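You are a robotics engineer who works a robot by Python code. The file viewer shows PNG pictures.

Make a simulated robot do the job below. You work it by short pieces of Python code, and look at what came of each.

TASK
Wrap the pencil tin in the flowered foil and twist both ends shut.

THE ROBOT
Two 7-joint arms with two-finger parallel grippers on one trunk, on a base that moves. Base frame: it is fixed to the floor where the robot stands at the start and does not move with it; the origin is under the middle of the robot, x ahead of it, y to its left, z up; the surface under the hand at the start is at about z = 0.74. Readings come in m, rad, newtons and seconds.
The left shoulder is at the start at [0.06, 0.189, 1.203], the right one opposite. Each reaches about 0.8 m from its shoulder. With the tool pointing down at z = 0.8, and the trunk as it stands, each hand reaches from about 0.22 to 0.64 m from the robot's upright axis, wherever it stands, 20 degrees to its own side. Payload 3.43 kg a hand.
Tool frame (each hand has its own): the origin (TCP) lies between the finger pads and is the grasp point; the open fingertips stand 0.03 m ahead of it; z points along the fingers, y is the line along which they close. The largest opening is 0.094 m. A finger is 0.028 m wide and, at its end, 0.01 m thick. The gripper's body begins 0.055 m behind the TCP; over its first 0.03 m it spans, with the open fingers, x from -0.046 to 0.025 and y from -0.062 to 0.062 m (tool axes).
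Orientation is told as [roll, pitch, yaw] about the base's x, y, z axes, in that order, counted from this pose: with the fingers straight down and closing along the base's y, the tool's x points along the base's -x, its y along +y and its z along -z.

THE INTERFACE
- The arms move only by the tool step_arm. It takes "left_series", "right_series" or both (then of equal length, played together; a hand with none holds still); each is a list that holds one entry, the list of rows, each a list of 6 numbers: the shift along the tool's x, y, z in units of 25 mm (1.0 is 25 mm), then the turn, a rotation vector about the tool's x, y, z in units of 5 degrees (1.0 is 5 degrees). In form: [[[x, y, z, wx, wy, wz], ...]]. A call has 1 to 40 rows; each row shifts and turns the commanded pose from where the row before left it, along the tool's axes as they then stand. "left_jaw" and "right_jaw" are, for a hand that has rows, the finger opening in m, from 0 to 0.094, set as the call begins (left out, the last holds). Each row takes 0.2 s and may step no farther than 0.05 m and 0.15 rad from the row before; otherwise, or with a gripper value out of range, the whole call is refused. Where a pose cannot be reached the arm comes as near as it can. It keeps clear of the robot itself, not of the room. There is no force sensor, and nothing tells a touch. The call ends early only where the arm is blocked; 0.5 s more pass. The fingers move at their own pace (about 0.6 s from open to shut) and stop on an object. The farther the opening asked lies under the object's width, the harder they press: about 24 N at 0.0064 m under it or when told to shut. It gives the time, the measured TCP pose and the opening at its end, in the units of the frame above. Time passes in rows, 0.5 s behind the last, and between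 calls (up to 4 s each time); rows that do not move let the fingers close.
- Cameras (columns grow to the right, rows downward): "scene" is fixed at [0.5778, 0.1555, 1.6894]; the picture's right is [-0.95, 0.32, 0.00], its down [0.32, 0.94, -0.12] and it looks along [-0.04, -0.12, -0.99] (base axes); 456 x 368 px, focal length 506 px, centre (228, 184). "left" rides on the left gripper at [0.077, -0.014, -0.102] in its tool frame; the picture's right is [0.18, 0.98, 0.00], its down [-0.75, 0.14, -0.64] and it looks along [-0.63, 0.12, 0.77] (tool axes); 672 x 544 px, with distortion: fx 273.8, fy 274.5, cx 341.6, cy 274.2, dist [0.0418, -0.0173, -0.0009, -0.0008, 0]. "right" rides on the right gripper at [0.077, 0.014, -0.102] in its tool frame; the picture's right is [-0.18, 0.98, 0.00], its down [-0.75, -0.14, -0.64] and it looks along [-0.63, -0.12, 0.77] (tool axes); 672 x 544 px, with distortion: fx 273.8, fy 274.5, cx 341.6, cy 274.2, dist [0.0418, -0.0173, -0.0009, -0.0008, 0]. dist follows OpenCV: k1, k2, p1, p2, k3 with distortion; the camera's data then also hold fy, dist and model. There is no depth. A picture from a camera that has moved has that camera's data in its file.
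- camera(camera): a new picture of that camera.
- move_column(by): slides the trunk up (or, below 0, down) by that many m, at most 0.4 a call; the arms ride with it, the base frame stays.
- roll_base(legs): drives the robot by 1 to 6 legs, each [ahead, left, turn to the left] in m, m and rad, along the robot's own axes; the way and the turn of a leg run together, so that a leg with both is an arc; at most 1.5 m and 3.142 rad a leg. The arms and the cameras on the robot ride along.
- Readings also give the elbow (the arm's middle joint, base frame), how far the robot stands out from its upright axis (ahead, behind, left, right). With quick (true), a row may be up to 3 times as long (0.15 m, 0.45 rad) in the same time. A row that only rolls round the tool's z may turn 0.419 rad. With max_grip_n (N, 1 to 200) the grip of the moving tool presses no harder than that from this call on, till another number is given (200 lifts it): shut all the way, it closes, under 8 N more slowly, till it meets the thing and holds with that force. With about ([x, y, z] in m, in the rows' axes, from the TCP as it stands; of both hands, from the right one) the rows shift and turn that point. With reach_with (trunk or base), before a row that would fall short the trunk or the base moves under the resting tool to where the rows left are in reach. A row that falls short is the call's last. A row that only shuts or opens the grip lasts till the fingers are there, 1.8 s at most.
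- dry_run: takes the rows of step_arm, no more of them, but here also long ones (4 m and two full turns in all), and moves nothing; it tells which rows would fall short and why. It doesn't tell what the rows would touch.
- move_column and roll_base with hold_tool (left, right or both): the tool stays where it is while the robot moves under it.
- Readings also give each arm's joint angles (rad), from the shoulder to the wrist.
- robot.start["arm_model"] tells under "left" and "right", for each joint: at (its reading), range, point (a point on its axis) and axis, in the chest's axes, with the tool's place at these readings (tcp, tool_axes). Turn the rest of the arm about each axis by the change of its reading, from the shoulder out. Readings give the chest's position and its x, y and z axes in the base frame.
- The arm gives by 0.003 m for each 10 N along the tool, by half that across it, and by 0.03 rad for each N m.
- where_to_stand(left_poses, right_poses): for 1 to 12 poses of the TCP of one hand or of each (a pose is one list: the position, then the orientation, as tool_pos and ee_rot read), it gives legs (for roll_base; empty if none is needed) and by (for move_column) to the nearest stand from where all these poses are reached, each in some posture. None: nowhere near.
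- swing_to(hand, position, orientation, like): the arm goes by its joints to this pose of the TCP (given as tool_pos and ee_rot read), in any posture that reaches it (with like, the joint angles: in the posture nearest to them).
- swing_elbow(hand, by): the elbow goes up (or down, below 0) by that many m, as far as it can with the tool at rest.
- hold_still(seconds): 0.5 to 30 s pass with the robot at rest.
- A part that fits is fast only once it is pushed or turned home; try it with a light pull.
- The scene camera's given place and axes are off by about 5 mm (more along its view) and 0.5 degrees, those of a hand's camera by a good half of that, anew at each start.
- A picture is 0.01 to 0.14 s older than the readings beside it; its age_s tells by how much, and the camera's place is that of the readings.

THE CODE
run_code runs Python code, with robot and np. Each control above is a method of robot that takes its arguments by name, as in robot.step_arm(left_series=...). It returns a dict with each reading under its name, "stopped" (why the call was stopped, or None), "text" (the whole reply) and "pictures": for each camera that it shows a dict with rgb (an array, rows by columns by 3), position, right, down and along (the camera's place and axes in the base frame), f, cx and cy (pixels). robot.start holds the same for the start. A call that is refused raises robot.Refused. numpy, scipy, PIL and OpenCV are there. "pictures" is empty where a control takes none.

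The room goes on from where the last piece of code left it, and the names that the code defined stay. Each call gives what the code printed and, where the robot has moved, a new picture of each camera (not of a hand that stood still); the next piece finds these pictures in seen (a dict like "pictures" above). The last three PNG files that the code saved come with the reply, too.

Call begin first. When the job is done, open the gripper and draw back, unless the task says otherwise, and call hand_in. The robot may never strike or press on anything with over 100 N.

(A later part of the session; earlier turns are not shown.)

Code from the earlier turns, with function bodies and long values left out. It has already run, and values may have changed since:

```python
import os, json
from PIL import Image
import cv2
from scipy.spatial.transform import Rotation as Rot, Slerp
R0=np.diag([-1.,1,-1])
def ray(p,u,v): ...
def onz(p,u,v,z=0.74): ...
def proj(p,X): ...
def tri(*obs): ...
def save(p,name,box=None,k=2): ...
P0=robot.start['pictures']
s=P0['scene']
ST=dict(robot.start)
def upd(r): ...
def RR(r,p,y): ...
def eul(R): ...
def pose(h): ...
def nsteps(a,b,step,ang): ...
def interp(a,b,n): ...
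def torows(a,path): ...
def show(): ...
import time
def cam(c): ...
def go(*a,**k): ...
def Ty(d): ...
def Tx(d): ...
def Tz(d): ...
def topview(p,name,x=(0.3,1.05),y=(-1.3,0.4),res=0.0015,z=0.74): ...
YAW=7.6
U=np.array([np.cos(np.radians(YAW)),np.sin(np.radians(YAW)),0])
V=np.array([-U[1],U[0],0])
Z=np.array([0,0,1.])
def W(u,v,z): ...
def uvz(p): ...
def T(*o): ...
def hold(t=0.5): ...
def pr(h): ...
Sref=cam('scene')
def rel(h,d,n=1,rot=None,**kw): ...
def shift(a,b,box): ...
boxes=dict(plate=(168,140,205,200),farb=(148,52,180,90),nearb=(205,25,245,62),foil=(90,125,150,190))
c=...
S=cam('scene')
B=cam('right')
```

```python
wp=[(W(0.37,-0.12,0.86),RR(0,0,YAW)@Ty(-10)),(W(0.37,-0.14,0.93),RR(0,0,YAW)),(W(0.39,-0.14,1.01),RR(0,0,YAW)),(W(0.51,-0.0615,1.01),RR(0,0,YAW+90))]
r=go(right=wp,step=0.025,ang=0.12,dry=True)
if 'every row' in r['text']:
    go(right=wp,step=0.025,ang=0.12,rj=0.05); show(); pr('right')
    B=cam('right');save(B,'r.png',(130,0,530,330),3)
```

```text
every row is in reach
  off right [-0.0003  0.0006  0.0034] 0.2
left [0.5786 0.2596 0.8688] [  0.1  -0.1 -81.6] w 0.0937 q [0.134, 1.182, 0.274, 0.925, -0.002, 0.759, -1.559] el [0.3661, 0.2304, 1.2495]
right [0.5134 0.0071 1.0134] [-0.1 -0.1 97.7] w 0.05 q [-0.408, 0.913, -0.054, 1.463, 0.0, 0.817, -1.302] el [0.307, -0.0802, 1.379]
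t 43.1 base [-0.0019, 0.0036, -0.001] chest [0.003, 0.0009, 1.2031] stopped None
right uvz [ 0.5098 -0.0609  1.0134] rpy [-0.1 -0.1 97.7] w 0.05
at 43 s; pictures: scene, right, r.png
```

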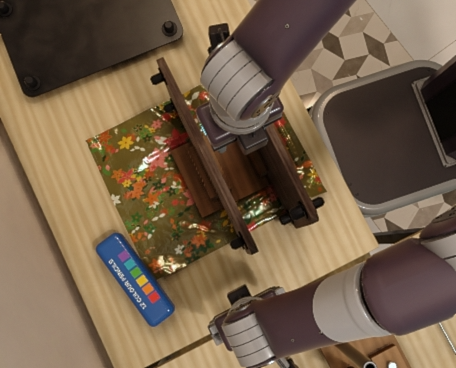

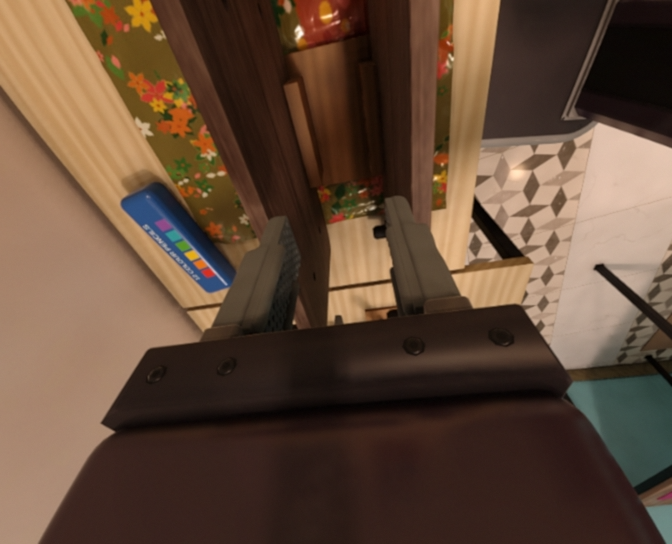

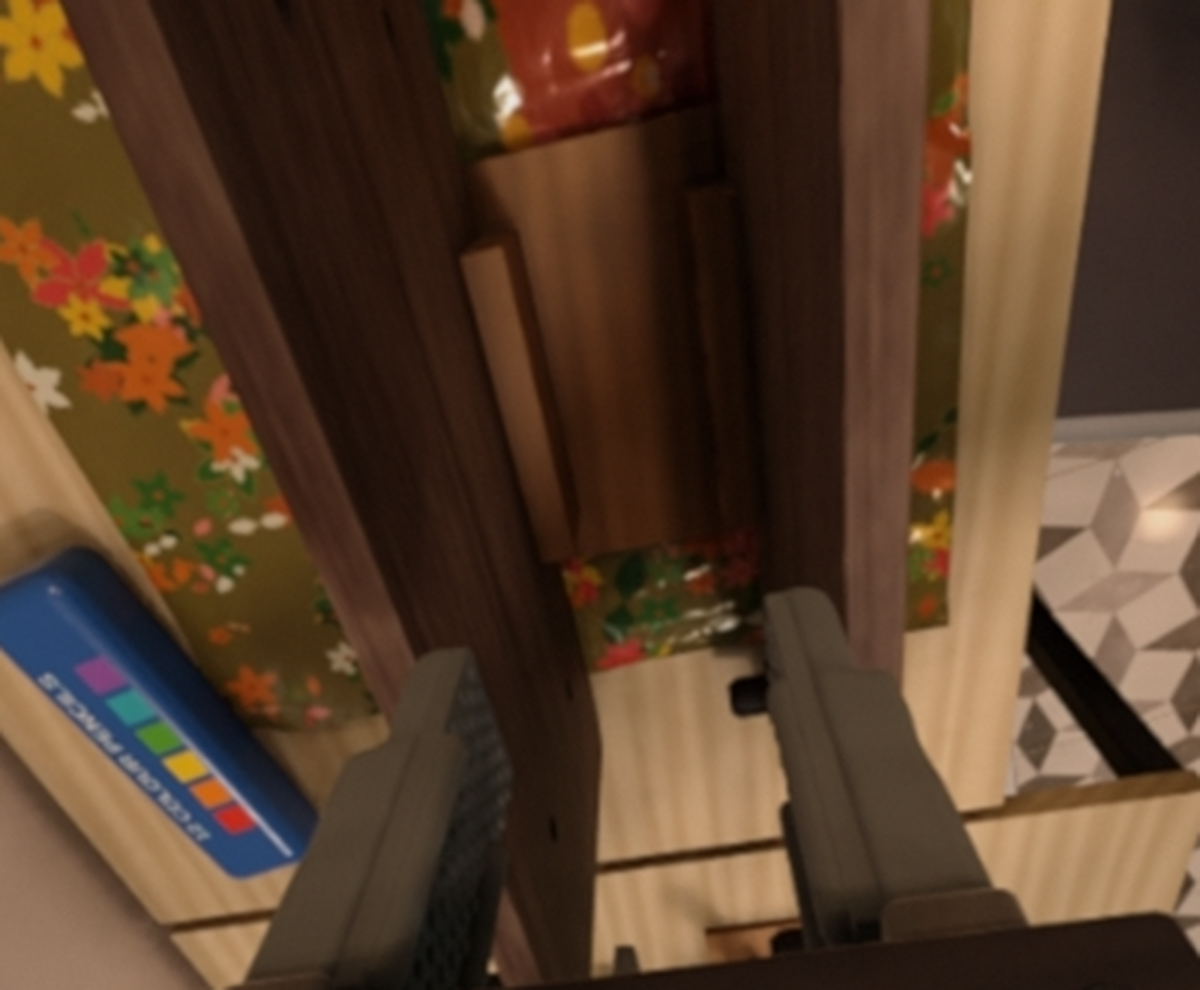

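```python
for n,(a,b) in dict(fo=(145,170),fi=(232,170),fo2=(310,550),fi2=(372,550),ni=(840,100),no=(925,100),ni2=(843,550),no2=(906,550)).items():
    print(n,uvz(onz(B,a/3+130,b/3,0.947)))
def toolcam(h,dy=0):
    sg=1 if h=='right' else -1
    p=P0[h]; p0,Rt=np.array(robot.start[h+'_tool_pos']),Rot.from_euler('xyz',robot.start[h+'_ee_rot']).as_matrix()@R0
    q=dict(p); q['position']=Rt.T@(p['position']-p0)-np.array([0,dy,0])
    for k in ('right','down','along'): q[k]=Rt.T@p[k]
    return q
print(toolcam('right')['position'])
for n,o in dict(step=[(484,215),(426.7,224),(364.3,234)],tip=[(452.5,190),(406.7,198.3),(354,206.7)],stepin=[(469,213),(416,223),(359,233)],base=[(525,287),(457,296),(376,307)],tipin=[(430,191),(385,199),(326,209)]).items():
    print(n,tri(*[(toolcam('right',w/2),*uv) for w,uv in zip((0.094,0.05,0),o)]))
```

```text
fo [ 0.5724 -0.1457  0.947 ]
fi [ 0.559  -0.1434  0.947 ]
fo2 [ 0.5735 -0.0846  0.947 ]
fi2 [ 0.5609 -0.0824  0.947 ]
ni [ 0.4647 -0.1349  0.947 ]
no [ 0.4521 -0.1325  0.947 ]
ni2 [ 0.4651 -0.0652  0.947 ]
no2 [ 0.4524 -0.0628  0.947 ]
[ 0.0783  0.0149 -0.0992]
step (array([ 0.0173,  0.0129, -0.0015]), [0.0002, 0.0002, 0.0001])
tip (array([0.0163, 0.0095, 0.0262]), [0.0003, 0.0005, 0.0003])
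stepin (array([0.0137, 0.0104, 0.0066]), [0.0004, 0.0001, 0.0004])
base (array([ 0.0096,  0.014 , -0.0352]), [0.0006, 0.0009, 0.0005])
tipin (array([ 0.0222, -0.0025,  0.0169]), [0.0009, 0.0015, 0.0006])
at 43 s; pictures: none, as the robot has not moved
```

```python
Rk=RR(0,0,YAW+90)
go(right=(W(0.5125,-0.0615,0.958),Rk),step=0.01); pr('right')
Bref=cam('right')
for w in (0.070,0.078,0.086,0.094):
    upd(robot.step_arm(right_series=[[[0]*6]*3],right_jaw=w)); print(w); pr('right')
B=cam('right');save(B,'r.png',(130,0,530,330),3)
```

```text
right uvz [ 0.5127 -0.0618  0.9563] rpy [-0.1  0.1 97.8] w 0.05
0.07
right uvz [ 0.5111 -0.0621  0.9563] rpy [-0.1  0.1 97.8] w 0.0668
0.078
right uvz [ 0.5113 -0.0618  0.9558] rpy [ 0.1  0.1 97.8] w 0.0703
0.086
right uvz [ 0.5117 -0.062   0.9551] rpy [ 0.1  0.1 97.8] w 0.0717
0.094
right uvz [ 0.5118 -0.0617  0.9549] rpy [-0.1  0.1 97.8] w 0.0717
at 64 s; pictures: scene, right, r.png
```

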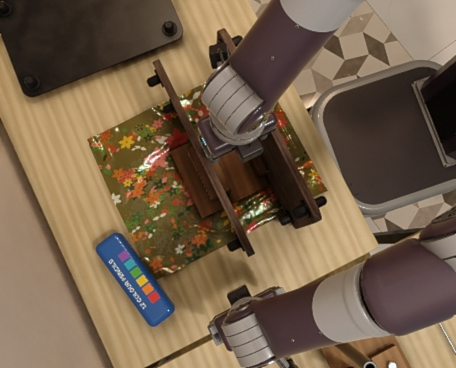

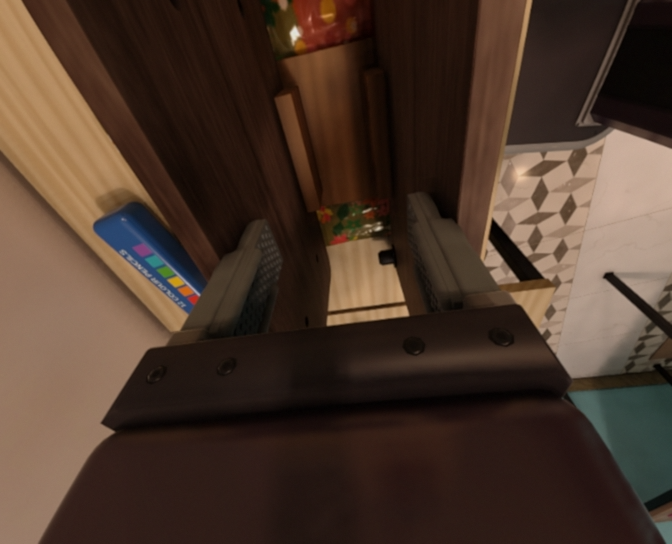

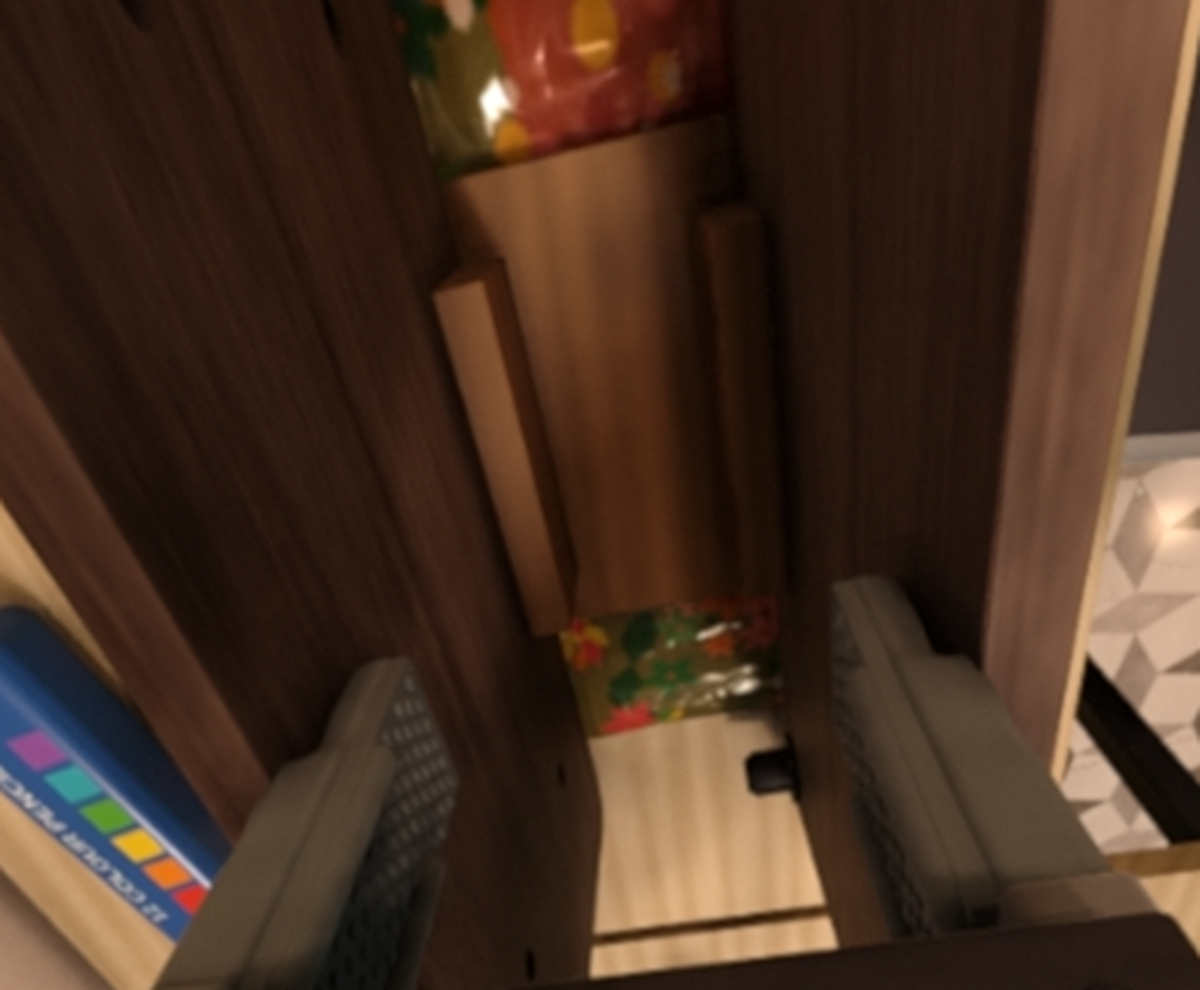

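```python
Bref=cam('right');Aref=cam('left');Sref=cam('scene')
t0=time.time()
rel('right',Z*0.012,n=6);pr('right'); print(ST['clock'],time.time()-t0)
B=cam('right');A=cam('left');S=cam('scene')
bb=dict(plate=(270,70,390,190),board=(470,60,510,200),tin=(90,200,170,280))
print({k:shift(Bref,B,b) for k,b in bb.items()},{k:shift(Sref,S,b) for k,b in boxes.items()})
def two(a,b,box,k,name):
    im=[Image.fromarray(p['rgb']).crop(box) for p in (a,b)]
    o=Image.new('RGB',(im[0].width,im[0].height*2+2)); o.paste(im[0],(0,0)); o.paste(im[1],(0,im[0].height+2))
    o.resize((int(o.width*k),int(o.height*k)),Image.LANCZOS).save(name)
two(Aref,A,(60,220,440,340),3,'l.png'); save(B,'r.png',(130,0,530,330),3)
```

```text
right uvz [ 0.5125 -0.0619  0.9639] rpy [ 0.1 -0.1 97.8] w 0.0717
69.6 13.153496980667114
{'plate': (0.13, 0.19), 'board': (-1.08, -0.65), 'tin': (3.67, -4.01)} {'plate': (-0.16, -0.3), 'farb': (-0.89, -1.36), 'nearb': (-0.48, -2.29), 'foil': (0.31, -0.11)}
at 70 s; pictures: scene, right, l.png, r.png
```

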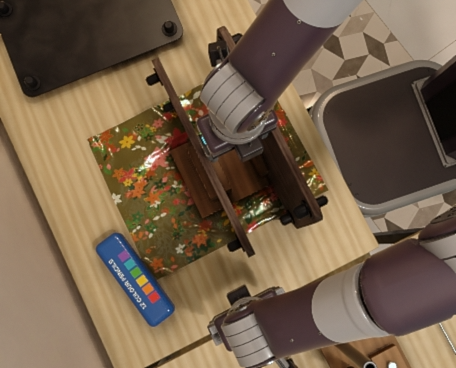

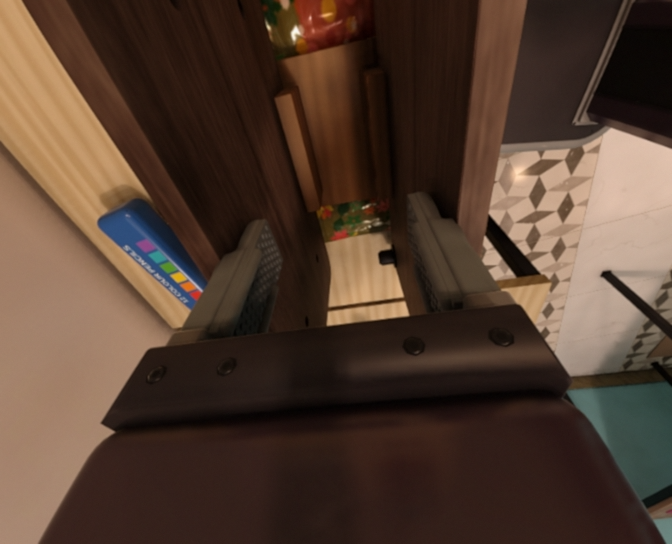

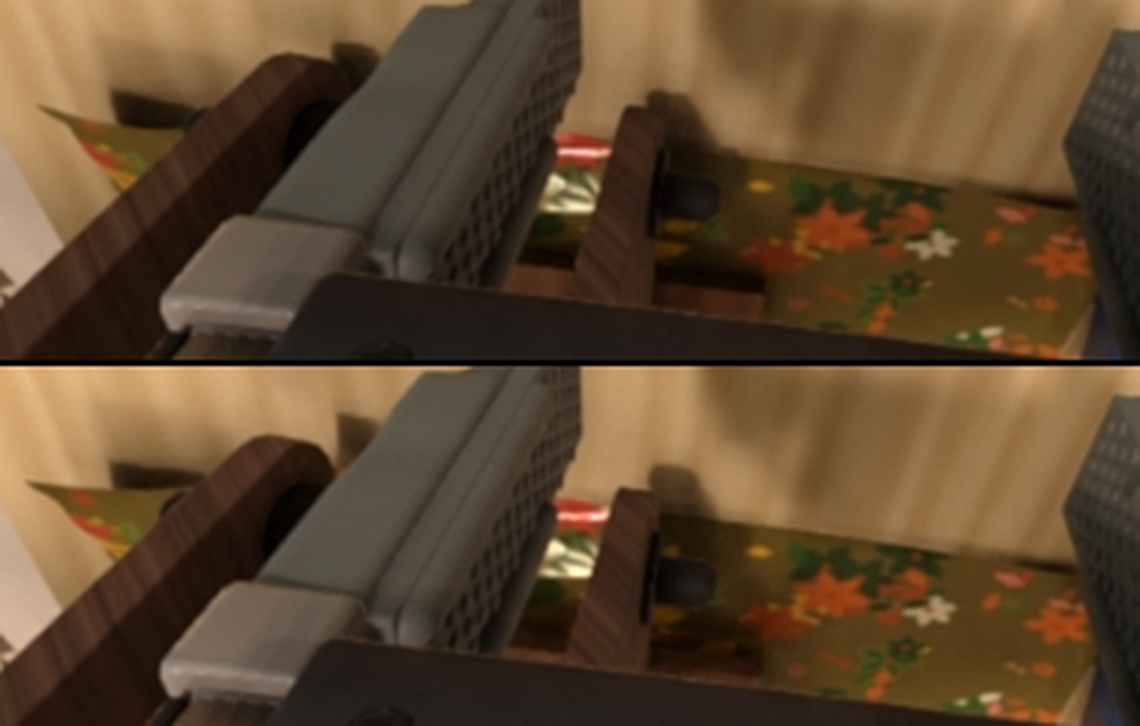

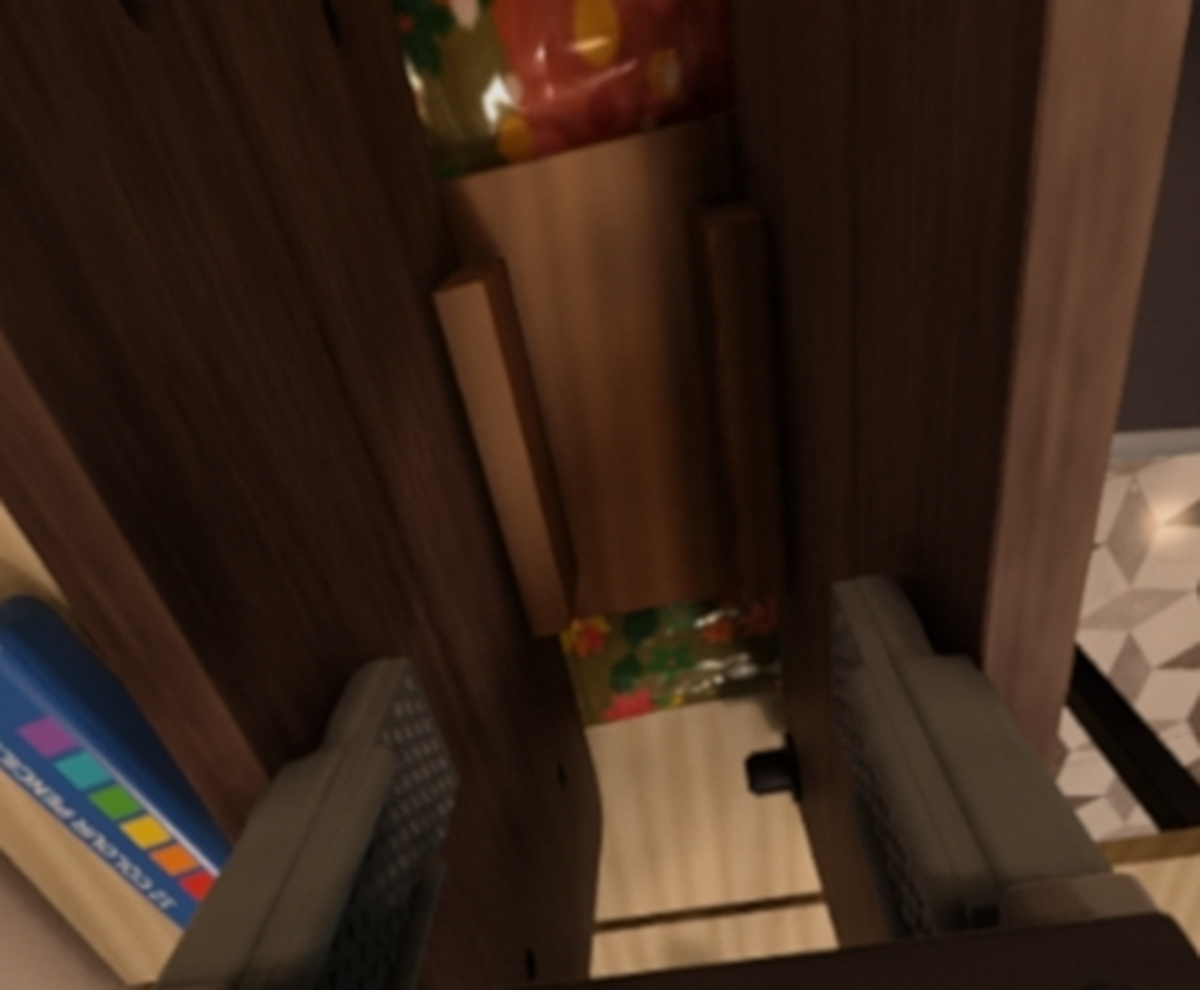

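```python
Bref=cam('right'); t0=time.time()
bb=dict(plate=(285,75,385,185),peg=(372,243,402,270),edge=(470,20,505,200))
hold(10); B=cam('right'); print(ST['clock'],time.time()-t0,{k:shift(Bref,B,b) for k,b in bb.items()}); pr('right')
rel('right',Z*0.008,n=2)
rows=[[0,0,-0.3,0,0,0],[0,0,0.3,0,0,0],[0,0.3,0,0,0,0],[0,-0.3,0,0,0,0],[0.3,0,0,0,0,0],[-0.3,0,0,0,0,0]]*2
upd(robot.step_arm(right_series=[rows]))
B=cam('right'); print(ST['clock'],time.time()-t0,{k:shift(Bref,B,b) for k,b in bb.items()}); pr('right')
A=cam('left'); two(Aref,A,(60,220,440,340),3,'l.png')
```

```text
82.1 10.118873357772827 {'plate': (0.06, 0.02), 'peg': (0.07, 0.05), 'edge': (-0.16, -0.01)}
right uvz [ 0.5125 -0.062   0.9635] rpy [ 0.1 -0.1 97.8] w 0.0718
86.1 17.26305890083313 {'plate': (0.24, 0.55), 'peg': (0.19, 0.15), 'edge': (-0.14, -0.81)}
right uvz [ 0.5126 -0.0618  0.9725] rpy [ 0.1 -0.1 97.8] w 0.0718
at 86 s; pictures: scene, right, l.png
```

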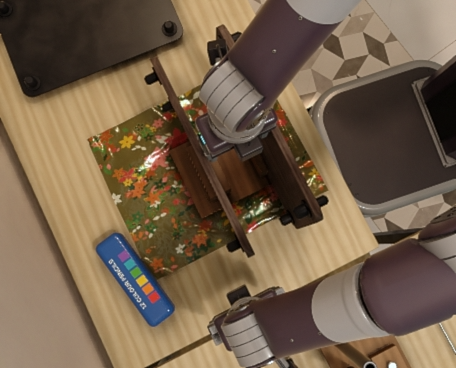

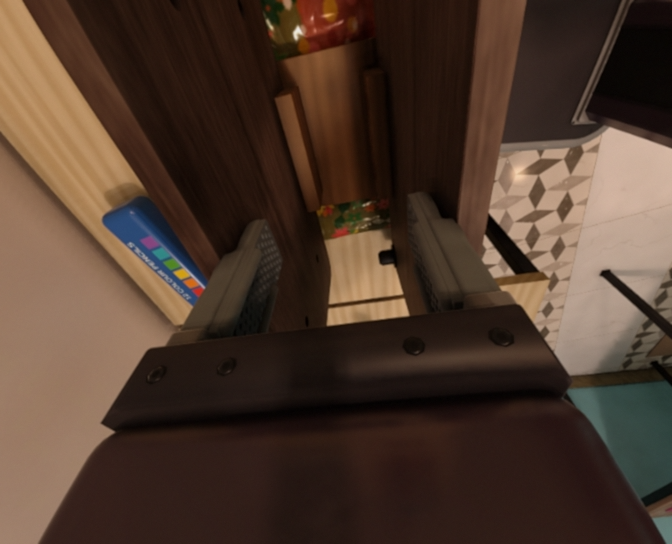

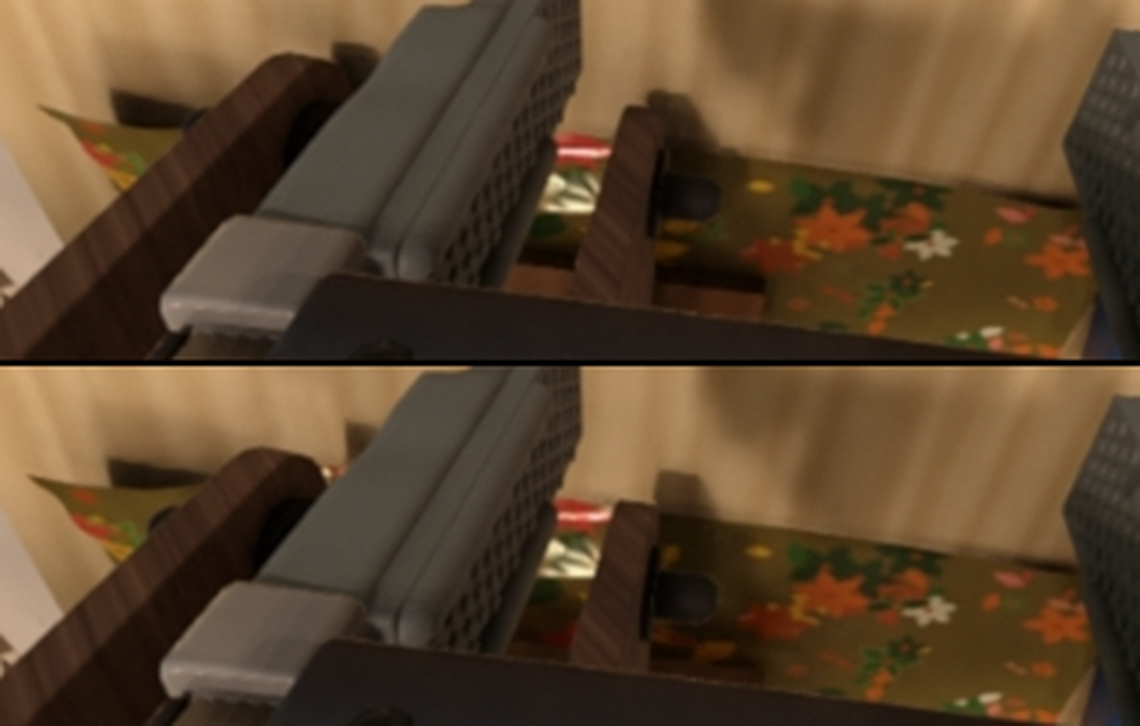

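```python
print(sorted(os.listdir('pics'))[:60])
```

```text
['000_left.json', '000_left.png', '000_right.json', '000_right.png', '000_scene.json', '000_scene.png', '001_left.json', '001_left.png', '001_right.json', '001_right.png', '001_scene.json', '001_scene.png', '003_left.json', '003_left.png', '003_right.json', '003_right.png', '003_scene.json', '003_scene.png', '005_left.json', '005_left.png', '006_right.json', '006_right.png', '007_left.json', '007_left.png', '007_right.json', '007_right.png', '007_scene.json', '007_scene.png', '009_left.json', '009_left.png', '009_right.json', '009_right.png', '009_scene.json', '009_scene.png', '011_left.json', '011_left.png', '012_right.json', '012_right.png', '013_left.json', '013_left.png', '013_right.json', '013_right.png', '013_scene.json', '013_scene.png', '015_right.json', '015_right.png', '016_scene.json', '016_scene.png', '017_scene.json', '017_scene.png', '018_left.json', '018_left.png', '018_right.json', '018_right.png', '018_scene.json', '018_scene.png', '020_right.json', '020_right.png', '021_left.json', '021_left.png']
at 86 s; pictures: none, as the robot has not moved
```

```python
def load(n):
    d=json.load(open(f'pics/{n}.json')); p={k:(np.array(v) if isinstance(v,list) else v) for k,v in d.items()}
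    p['rgb']=np.array(Image.open(f'pics/{n}.png').convert('RGB')); return p
print(open('pics/020_right.json').read())
for f in sorted(os.listdir('pics')):
    if f.endswith('right.json') and int(f[:3])<32: print(f,json.load(open('pics/'+f)).get('position'))
```

```text
{"position": [0.3967, -0.2855, 1.1809], "right": [0.9471, 0.3209, -0.0064], "down": [0.2506, -0.7268, 0.6394], "along": [0.2006, -0.6072, -0.7688], "f": 273.8, "cx": 341.6, "cy": 274.2, "fy": 274.5, "dist": [0.0418, -0.0173, -0.0009, -0.0008, 0], "model": "radial", "age_s": 0.018}
000_right.json [0.2608, -0.0775, 1.1723]
001_right.json [0.2608, -0.0775, 1.1723]
003_right.json [0.5089, -0.2989, 1.1623]
006_right.json [0.5039, -0.313, 1.1606]
007_right.json [0.5039, -0.313, 1.1606]
009_right.json [0.5039, -0.313, 1.1606]
012_right.json [0.4963, -0.3273, 0.972]
013_right.json [0.4963, -0.3273, 0.972]
015_right.json [0.5259, -0.3364, 0.893]
018_right.json [0.5259, -0.3364, 0.893]
020_right.json [0.3967, -0.2855, 1.1809]
021_right.json [0.3967, -0.2855, 1.1809]
023_right.json [0.3785, -0.3437, 1.1354]
024_right.json [0.3785, -0.3437, 1.1354]
026_right.json [0.3785, -0.3437, 1.1354]
028_right.json [0.2636, -0.0328, 0.893]
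029_right.json [0.2636, -0.0328, 0.893]
at 86 s; pictures: none, as the robot has not moved
```

```python
a=load('023_right');b=load('020_right')
for n,(u,v) in dict(leg1=(67,55),leg2=(121,151),wall=(180,170),wall2=(235,176)).items(): print(n,uvz(onz(a,u,v,0)))
print('leg',uvz(onz(b,198,237,0)))
for n,(u,v) in dict(pl1=(386,42),pl2=(540,135),poleplate=(324,252),poleplate2=(260,244),card=(362,251),card2=(415,258)).items(): print(n,uvz(onz(a,u,v,0.75)))
print('peg top',T((b,465,86),(s,505/3,78/3)),'plate corner',T((a,409,44),(b,411,204)))
```

```text
leg1 [-0.2173 -1.2046  0.    ]
leg2 [-0.1503 -1.5891  0.    ]
wall [ 0.0777 -1.6272  0.    ]
wall2 [ 0.3302 -1.5821  0.    ]
leg [-0.2139 -1.2063  0.    ]
pl1 [ 0.4806 -0.5251  0.75  ]
pl2 [ 0.7994 -0.547   0.75  ]
poleplate [ 0.5741 -1.0065  0.75  ]
poleplate2 [ 0.403  -1.0103  0.75  ]
card [ 0.6767 -0.974   0.75  ]
card2 [ 0.8579 -0.9704  0.75  ]
peg top (array([ 0.5106, -0.3481,  0.7665]), [0.0002, 0.0002]) plate corner (array([ 0.5084, -0.5168,  0.7473]), [0.0011, 0.0011])
at 86 s; pictures: none, as the robot has not moved
```

```python
RACK0=dict(tcp=W(0.5118,-0.0617,0.955))
def chk():
    global B
    B=cam('right'); print(ST['clock'],{k:shift(Bref,B,b) for k,b in bb.items()}); pr('right')
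def roll(du,dv,turn=0,**kw):
    h=ST['robot x, y, heading'][2]; d=U*du+V*dv
    r=upd(robot.roll_base(legs=[[float(d[0]*np.cos(h)+d[1]*np.sin(h)),float(-d[0]*np.sin(h)+d[1]*np.cos(h)),float(turn)]],**kw))
    b=ST['robot x, y, heading']; print('base uv',uvz([b[0],b[1],0])[:2],'head',round(np.degrees(b[2]),1),r['stopped']); return r
upd(robot.move_column(by=0.045)); chk()
roll(0,-0.12); chk()
```

```text
89.6 {'plate': (-0.06, -0.43), 'peg': (0.2, 0.19), 'edge': (0.47, -5.03)}
right uvz [ 0.5137 -0.0618  1.018 ] rpy [ 0.2 -0.1 97.8] w 0.0719
base uv [ 0.0002 -0.1239] head 0.0 None
94.3 {'plate': (-0.44, -3.59), 'peg': (0.67, 0.18), 'edge': (0.66, -5.51)}
right uvz [ 0.5142 -0.1809  1.0159] rpy [ 0.1  0.2 97.8] w 0.0719
at 95 s; pictures: scene, right, left
```

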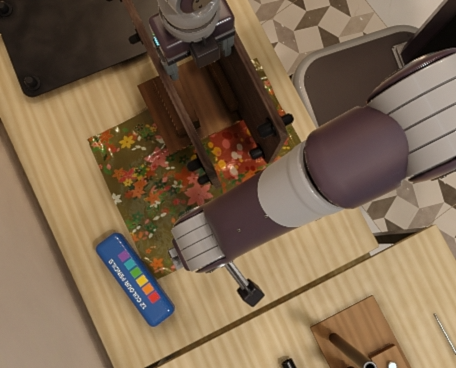

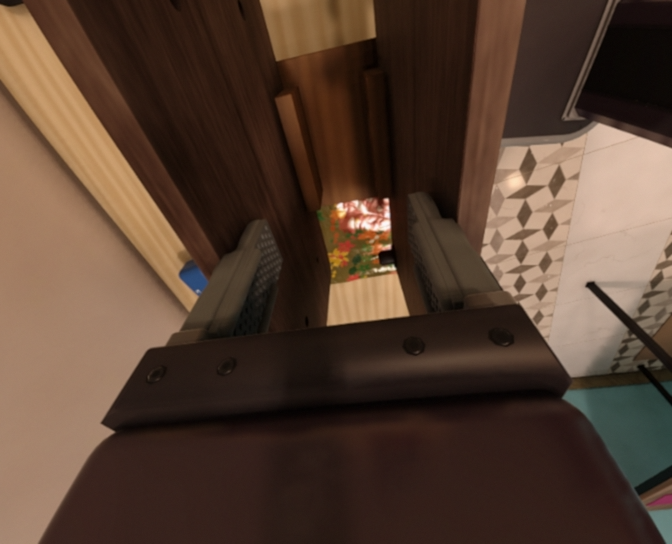

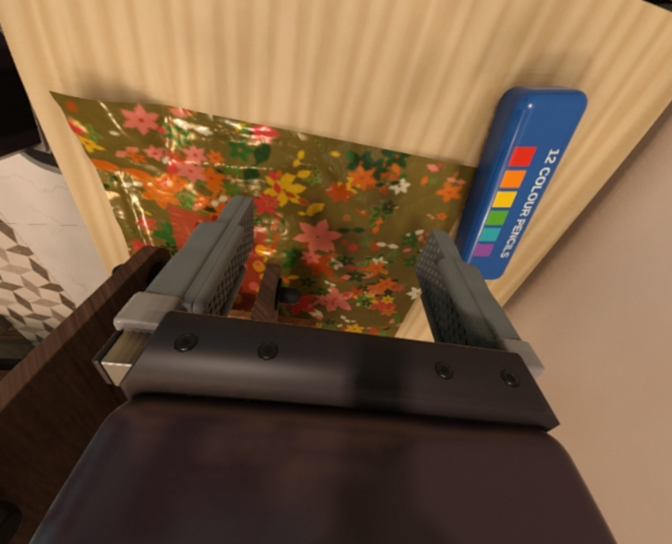

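```python
A_tin1=seen['left']
bb=dict(cleat=(272,85,325,170),corner=(365,60,390,130))
roll(0,-0.28); chk()
roll(0,-0.28); chk()
```

```text
base uv [-0.0036 -0.4004] head -0.1 None
106.1 {'cleat': (-2.09, -1.02), 'corner': (-0.62, -0.21)}
right uvz [ 0.5122 -0.4666  1.0122] rpy [ 0.   0.  97.7] w 0.0724
base uv [-0.0026 -0.6798] head 0.1 None
116.1 {'cleat': (1.25, 3.18), 'corner': (-0.86, 0.22)}
right uvz [ 0.5129 -0.7405  1.008 ] rpy [ 0.2  0.  97.9] w 0.0723
at 116 s; pictures: scene, right, left
```

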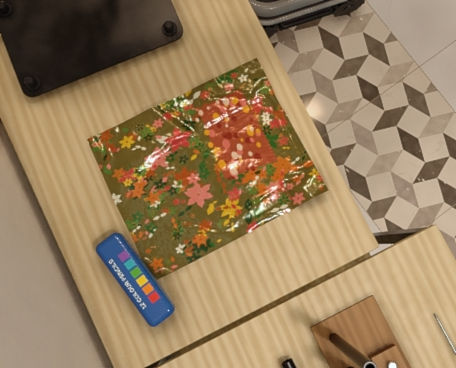

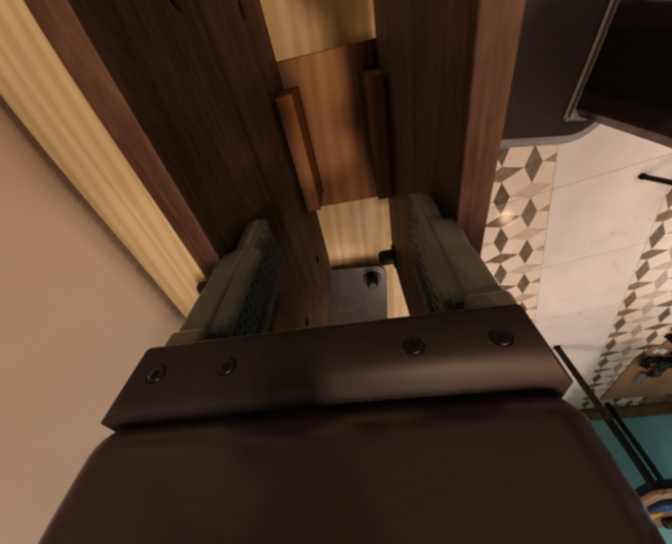

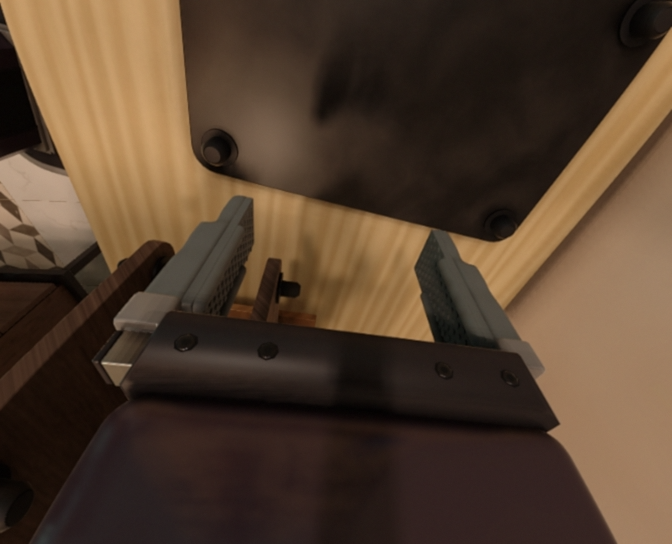

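```python
rel('right',-Z*0.040,n=8); pr('right')
c=pose('right')[0][2]
for i in range(4):
    rel('right',-Z*0.004,n=2); c-=0.004; print(round(c,4)); pr('right')
    if pose('right')[0][2]-c>0.003: break
```

```text
right uvz [ 0.5119 -0.7409  0.962 ] rpy [ 0.2  0.  97.9] w 0.0723
0.958
right uvz [ 0.5111 -0.7418  0.9589] rpy [ 0.2  0.  97.9] w 0.0723
0.954
right uvz [ 0.5113 -0.7413  0.9584] rpy [ 0.1  0.2 97.9] w 0.0723
at 122 s; pictures: scene, right
```

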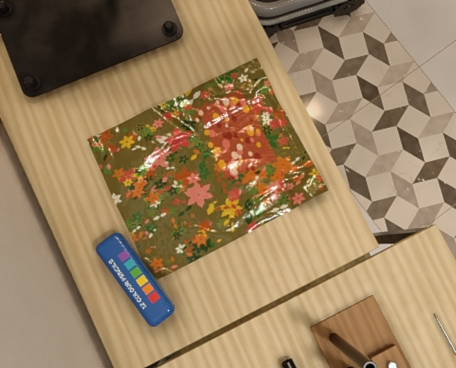

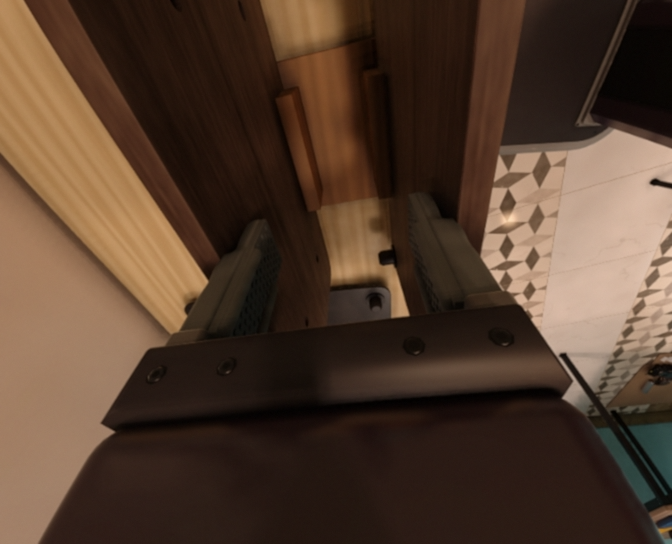

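```python
RACK1=dict(tcp=pose('right')[0],base=list(ST['robot x, y, heading']))
for w in (0.072,0.064,0.05):
    upd(robot.step_arm(right_series=[[[0]*6]*2],right_jaw=w))
pr('right')
p,_=pose('right')
go(right=(p+Z*0.075,Rk),step=0.015); pr('right'); show()
```

```text
right uvz [ 0.5122 -0.7411  0.9597] rpy [ 0.2  0.1 98. ] w 0.0506
right uvz [ 0.5106 -0.7404  1.0352] rpy [-0.2 -0.1 97.6] w 0.0506
left [ 0.6682 -0.413   0.9125] [ -0.2  -0.1 -81.6] w 0.0937 q [0.136, 1.183, 0.274, 0.916, 0.003, 0.77, -1.564] el [0.4538, -0.4407, 1.2906]
right [ 0.604  -0.6664  1.0352] [-0.2 -0.1 97.6] w 0.0506 q [-0.407, 0.935, -0.002, 1.424, 0.0, 0.777, -1.295] el [0.4037, -0.7519, 1.4069]
t 127.5 base [0.0872, -0.6741, 0.001] chest [0.0924, -0.6736, 1.2482] stopped None
at 128 s; pictures: scene, right
```

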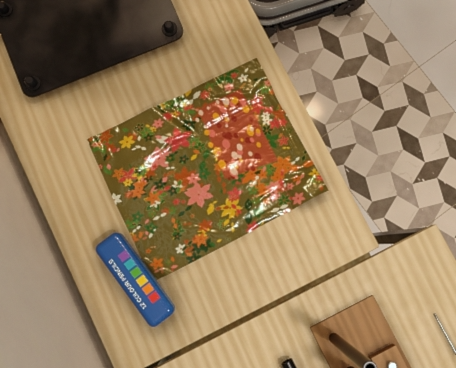

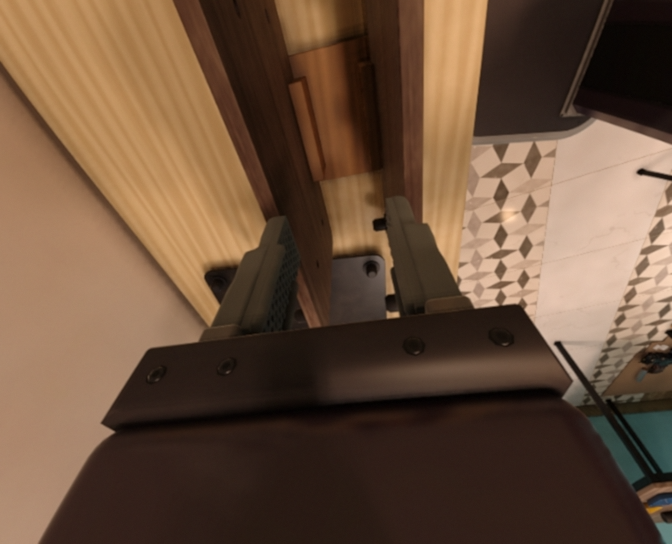

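```python
Sfoil=seen['scene']; save(Sfoil,'s.png',(70,40,350,340),4)
roll(0,0.40)
p=np.array(ST['robot x, y, heading'][:2]+[0]); bu=uvz(p)
go(left=(W(0.50,bu[1]+0.2,1.02),RR(0,0,YAW)),right=(W(0.50,bu[1]-0.18,1.04),RR(0,0,YAW)),step=0.03,ang=0.14)
roll(0.03,-0.07-bu[1],np.radians(YAW)-ST['robot x, y, heading'][2]); show()
```

```text
base uv [ 0.0007 -0.2842] head 0.2 None
base uv [ 0.0174 -0.0669] head 7.4 None
left [0.4593 0.2558 1.0201] [-0.1 -0.1 14.4] w 0.0937 q [0.168, 0.545, 0.494, 1.52, -0.002, 0.578, -0.038] el [0.2851, 0.2035, 1.4332]
right [ 0.5549 -0.112   1.0395] [-0.1 -0.2 14.3] w 0.0506 q [-0.154, 0.82, 0.07, 1.546, 0.002, 0.702, 0.024] el [0.3585, -0.1663, 1.429]
t 135.6 base [0.0261, -0.064, 0.13] chest [0.0264, -0.0575, 1.2475] stopped None
at 136 s; pictures: scene, right, left, s.png
```

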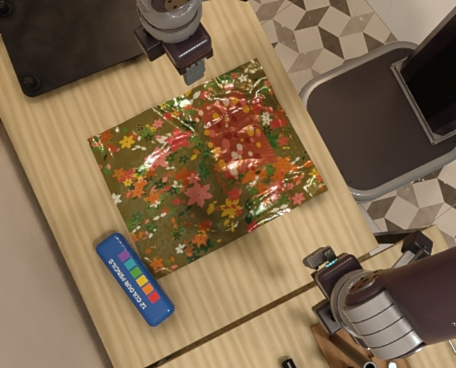

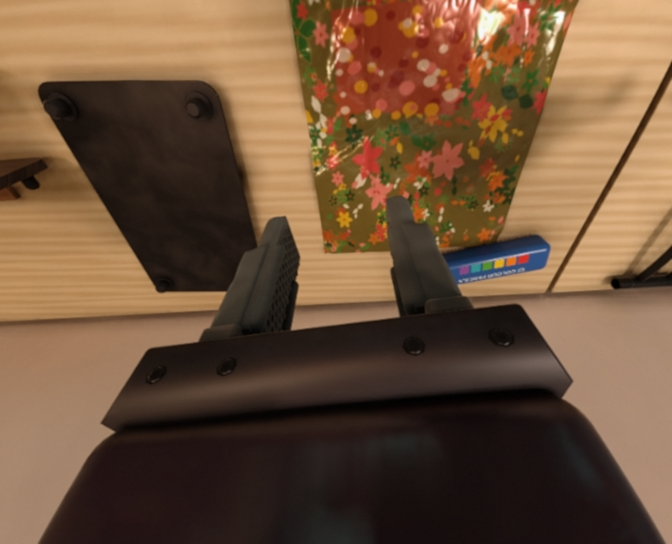

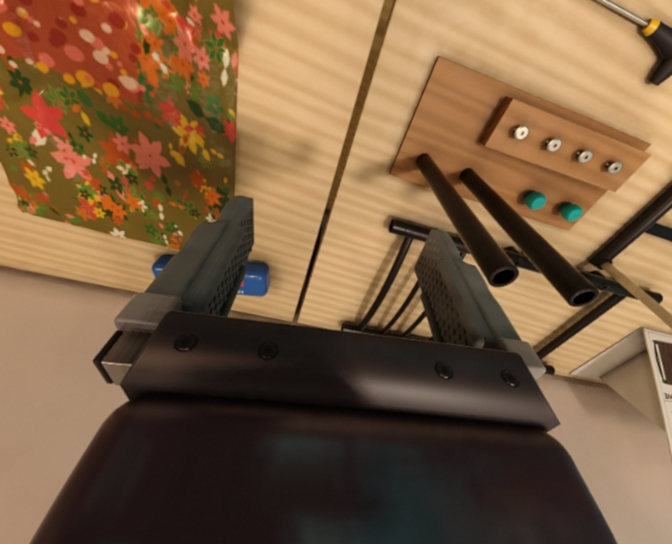

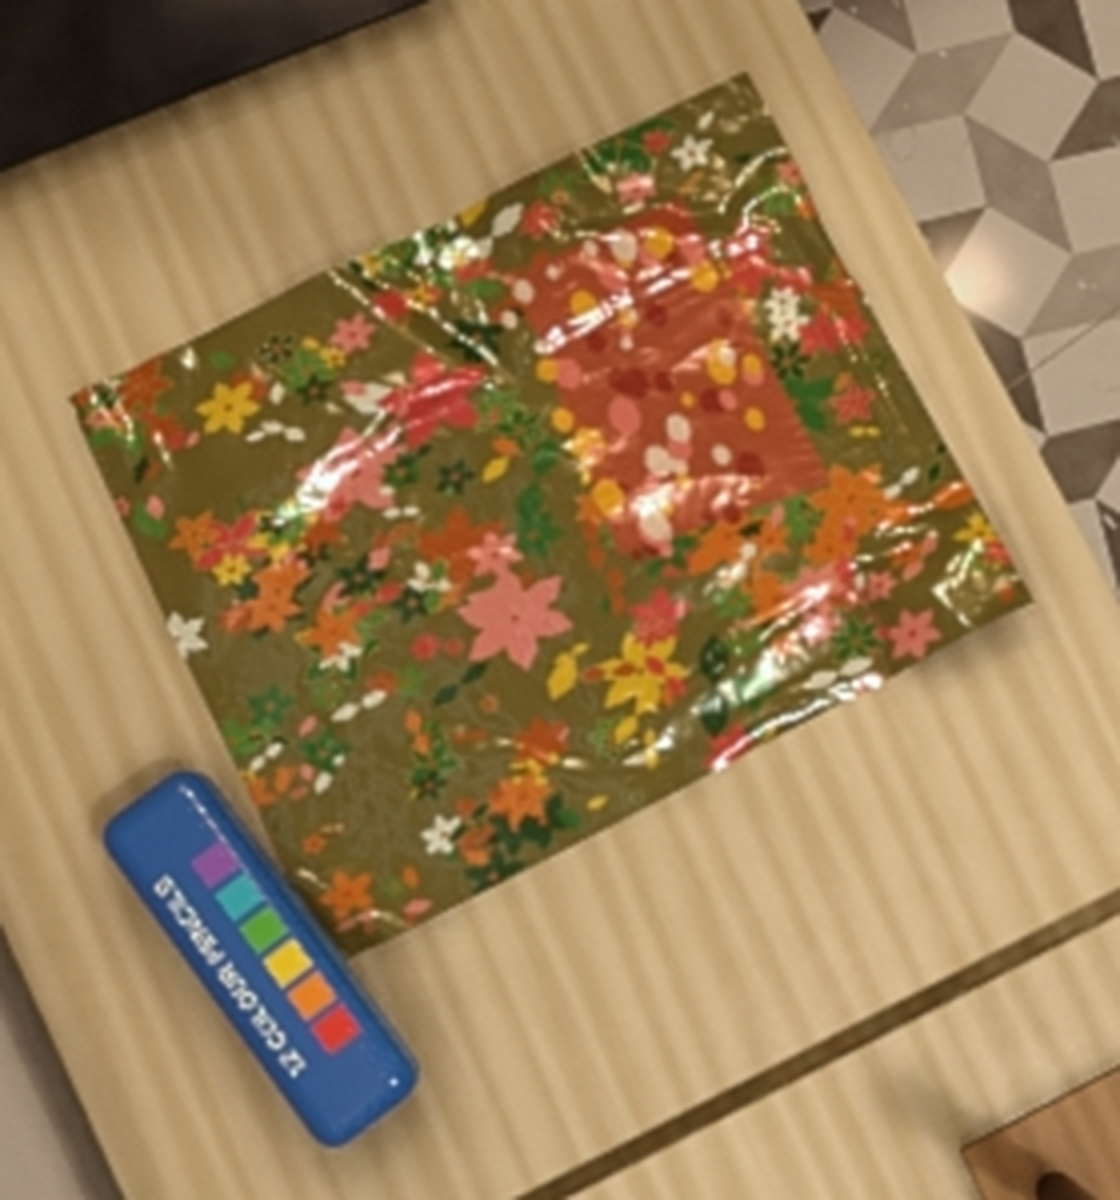

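```python
Lc=seen['left'];Rc=seen['right']
print('pole2 top',T((Lc,581,298),(P0['left'],1090/2,565/2)),'pole2 base',T((Lc,466,175),(P0['left'],915/2,362/2)),'pole1 base',T((Lc,423,160),(P0['left'],835/2,360/2)))
print('pole1 top',[uvz(onz(Lc,503,275,z)) for z in (0.9,0.95,1.0)])
print('red',T((A_tin1,523,157),(Sfoil,70+335/4,40+1028/4),(Rc,523,259)))
print('purple',T((A_tin1,484,249),(Sfoil,70+214/4,40+863/4),(Rc,464,269)))
def topuv(p,name=None,u=(0.3,0.9),v=(-0.35,0.25),res=0.0006,z=0.74,g=0.05):
    us=np.arange(u[1],u[0],-res);vs=np.arange(v[1],v[0],-res)
    uu,vv=np.meshgrid(us,vs,indexing='ij'); X=uu.reshape(-1,1)*U+vv.reshape(-1,1)*V+Z*z
    q=proj(p,X); c=X-p['position']; bad=c@p['along']<0.55*np.linalg.norm(c,axis=1); q[bad]=-1
    q=q.reshape(len(us),len(vs),2).astype(np.float32)
    im=cv2.remap(p['rgb'],q[...,0],q[...,1],cv2.INTER_CUBIC)
    for gx in np.arange(np.ceil(u[0]/g)*g,u[1],g):
        i=int((u[1]-gx)/res); im[i:i+1,::6]=(0,255,255); cv2.putText(im,'%.2f'%gx,(0,i),0,0.45,(0,255,255),1)
    for gy in np.arange(np.ceil(v[0]/g)*g,v[1],g):
        j=int((v[1]-gy)/res); im[::6,j:j+1]=(0,255,255); cv2.putText(im,'%.2f'%gy,(j,12),0,0.45,(0,255,255),1)
    if name: Image.fromarray(im).save(name)
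    return im
save(A_tin1,'l.png',(420,60,620,300),4)
```

```text
pole2 top (array([0.4981, 0.3728, 0.9791]), [0.0011, 0.0011]) pole2 base (array([0.4982, 0.3724, 0.7396]), [0.0018, 0.0018]) pole1 base (array([0.4992, 0.3087, 0.7371]), [0.0, 0.0])
pole1 top [array([0.5434, 0.385 , 0.9   ]), array([0.5143, 0.3361, 0.95  ]), array([0.4853, 0.2871, 1.    ])]
red (array([0.7476, 0.0949, 0.7861]), [0.0043, 0.0045, 0.0018])
purple (array([0.7645, 0.0072, 0.7845]), [0.0036, 0.004, 0.0028])
at 136 s; pictures: l.png
```

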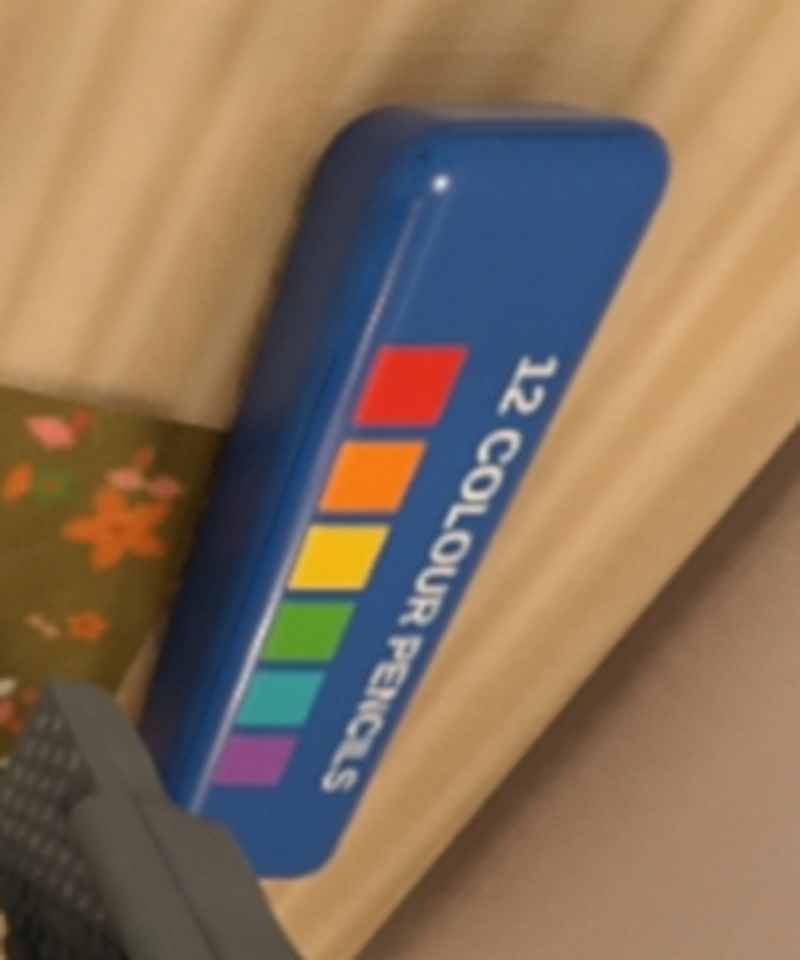

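```python
def trygo(**k):
    kk={a:b for a,b in k.items() if a in ('left','right','step','ang','n')}
    r=go(dry=True,**kk)
    if 'every row' in r['text']: go(**k); return True
    return False
wp=[(W(0.42,0.12,0.98),RR(0,0,YAW)@Ty(-15)),(W(0.37,0.11,0.85),RR(0,0,YAW-10)@Ty(-45)),(W(0.345,0.11,0.795),RR(0,0,YAW-15)@Ty(-62))]
if trygo(left=wp,step=0.025,ang=0.12):
    show(); A=cam('left'); save(A,'l.png',(0,0,672,340),2)
```

```text
every row is in reach
left [0.3298 0.1549 0.7962] [  0.1 -61.9  -7.5] w 0.0937 q [0.33, 1.218, 1.401, 1.028, -0.506, -1.517, -0.271] el [0.2386, 0.2216, 1.1483]
right [ 0.556  -0.1133  1.0394] [ 0.1 -0.2 14.3] w 0.0506 q [-0.154, 0.853, -0.002, 1.585, 0.003, 0.7, 0.024] el [0.3613, -0.1685, 1.4287]
t 138.9 base [0.0261, -0.0642, 0.128] chest [0.026, -0.0605, 1.246] stopped None
at 139 s; pictures: scene, left, l.png
```

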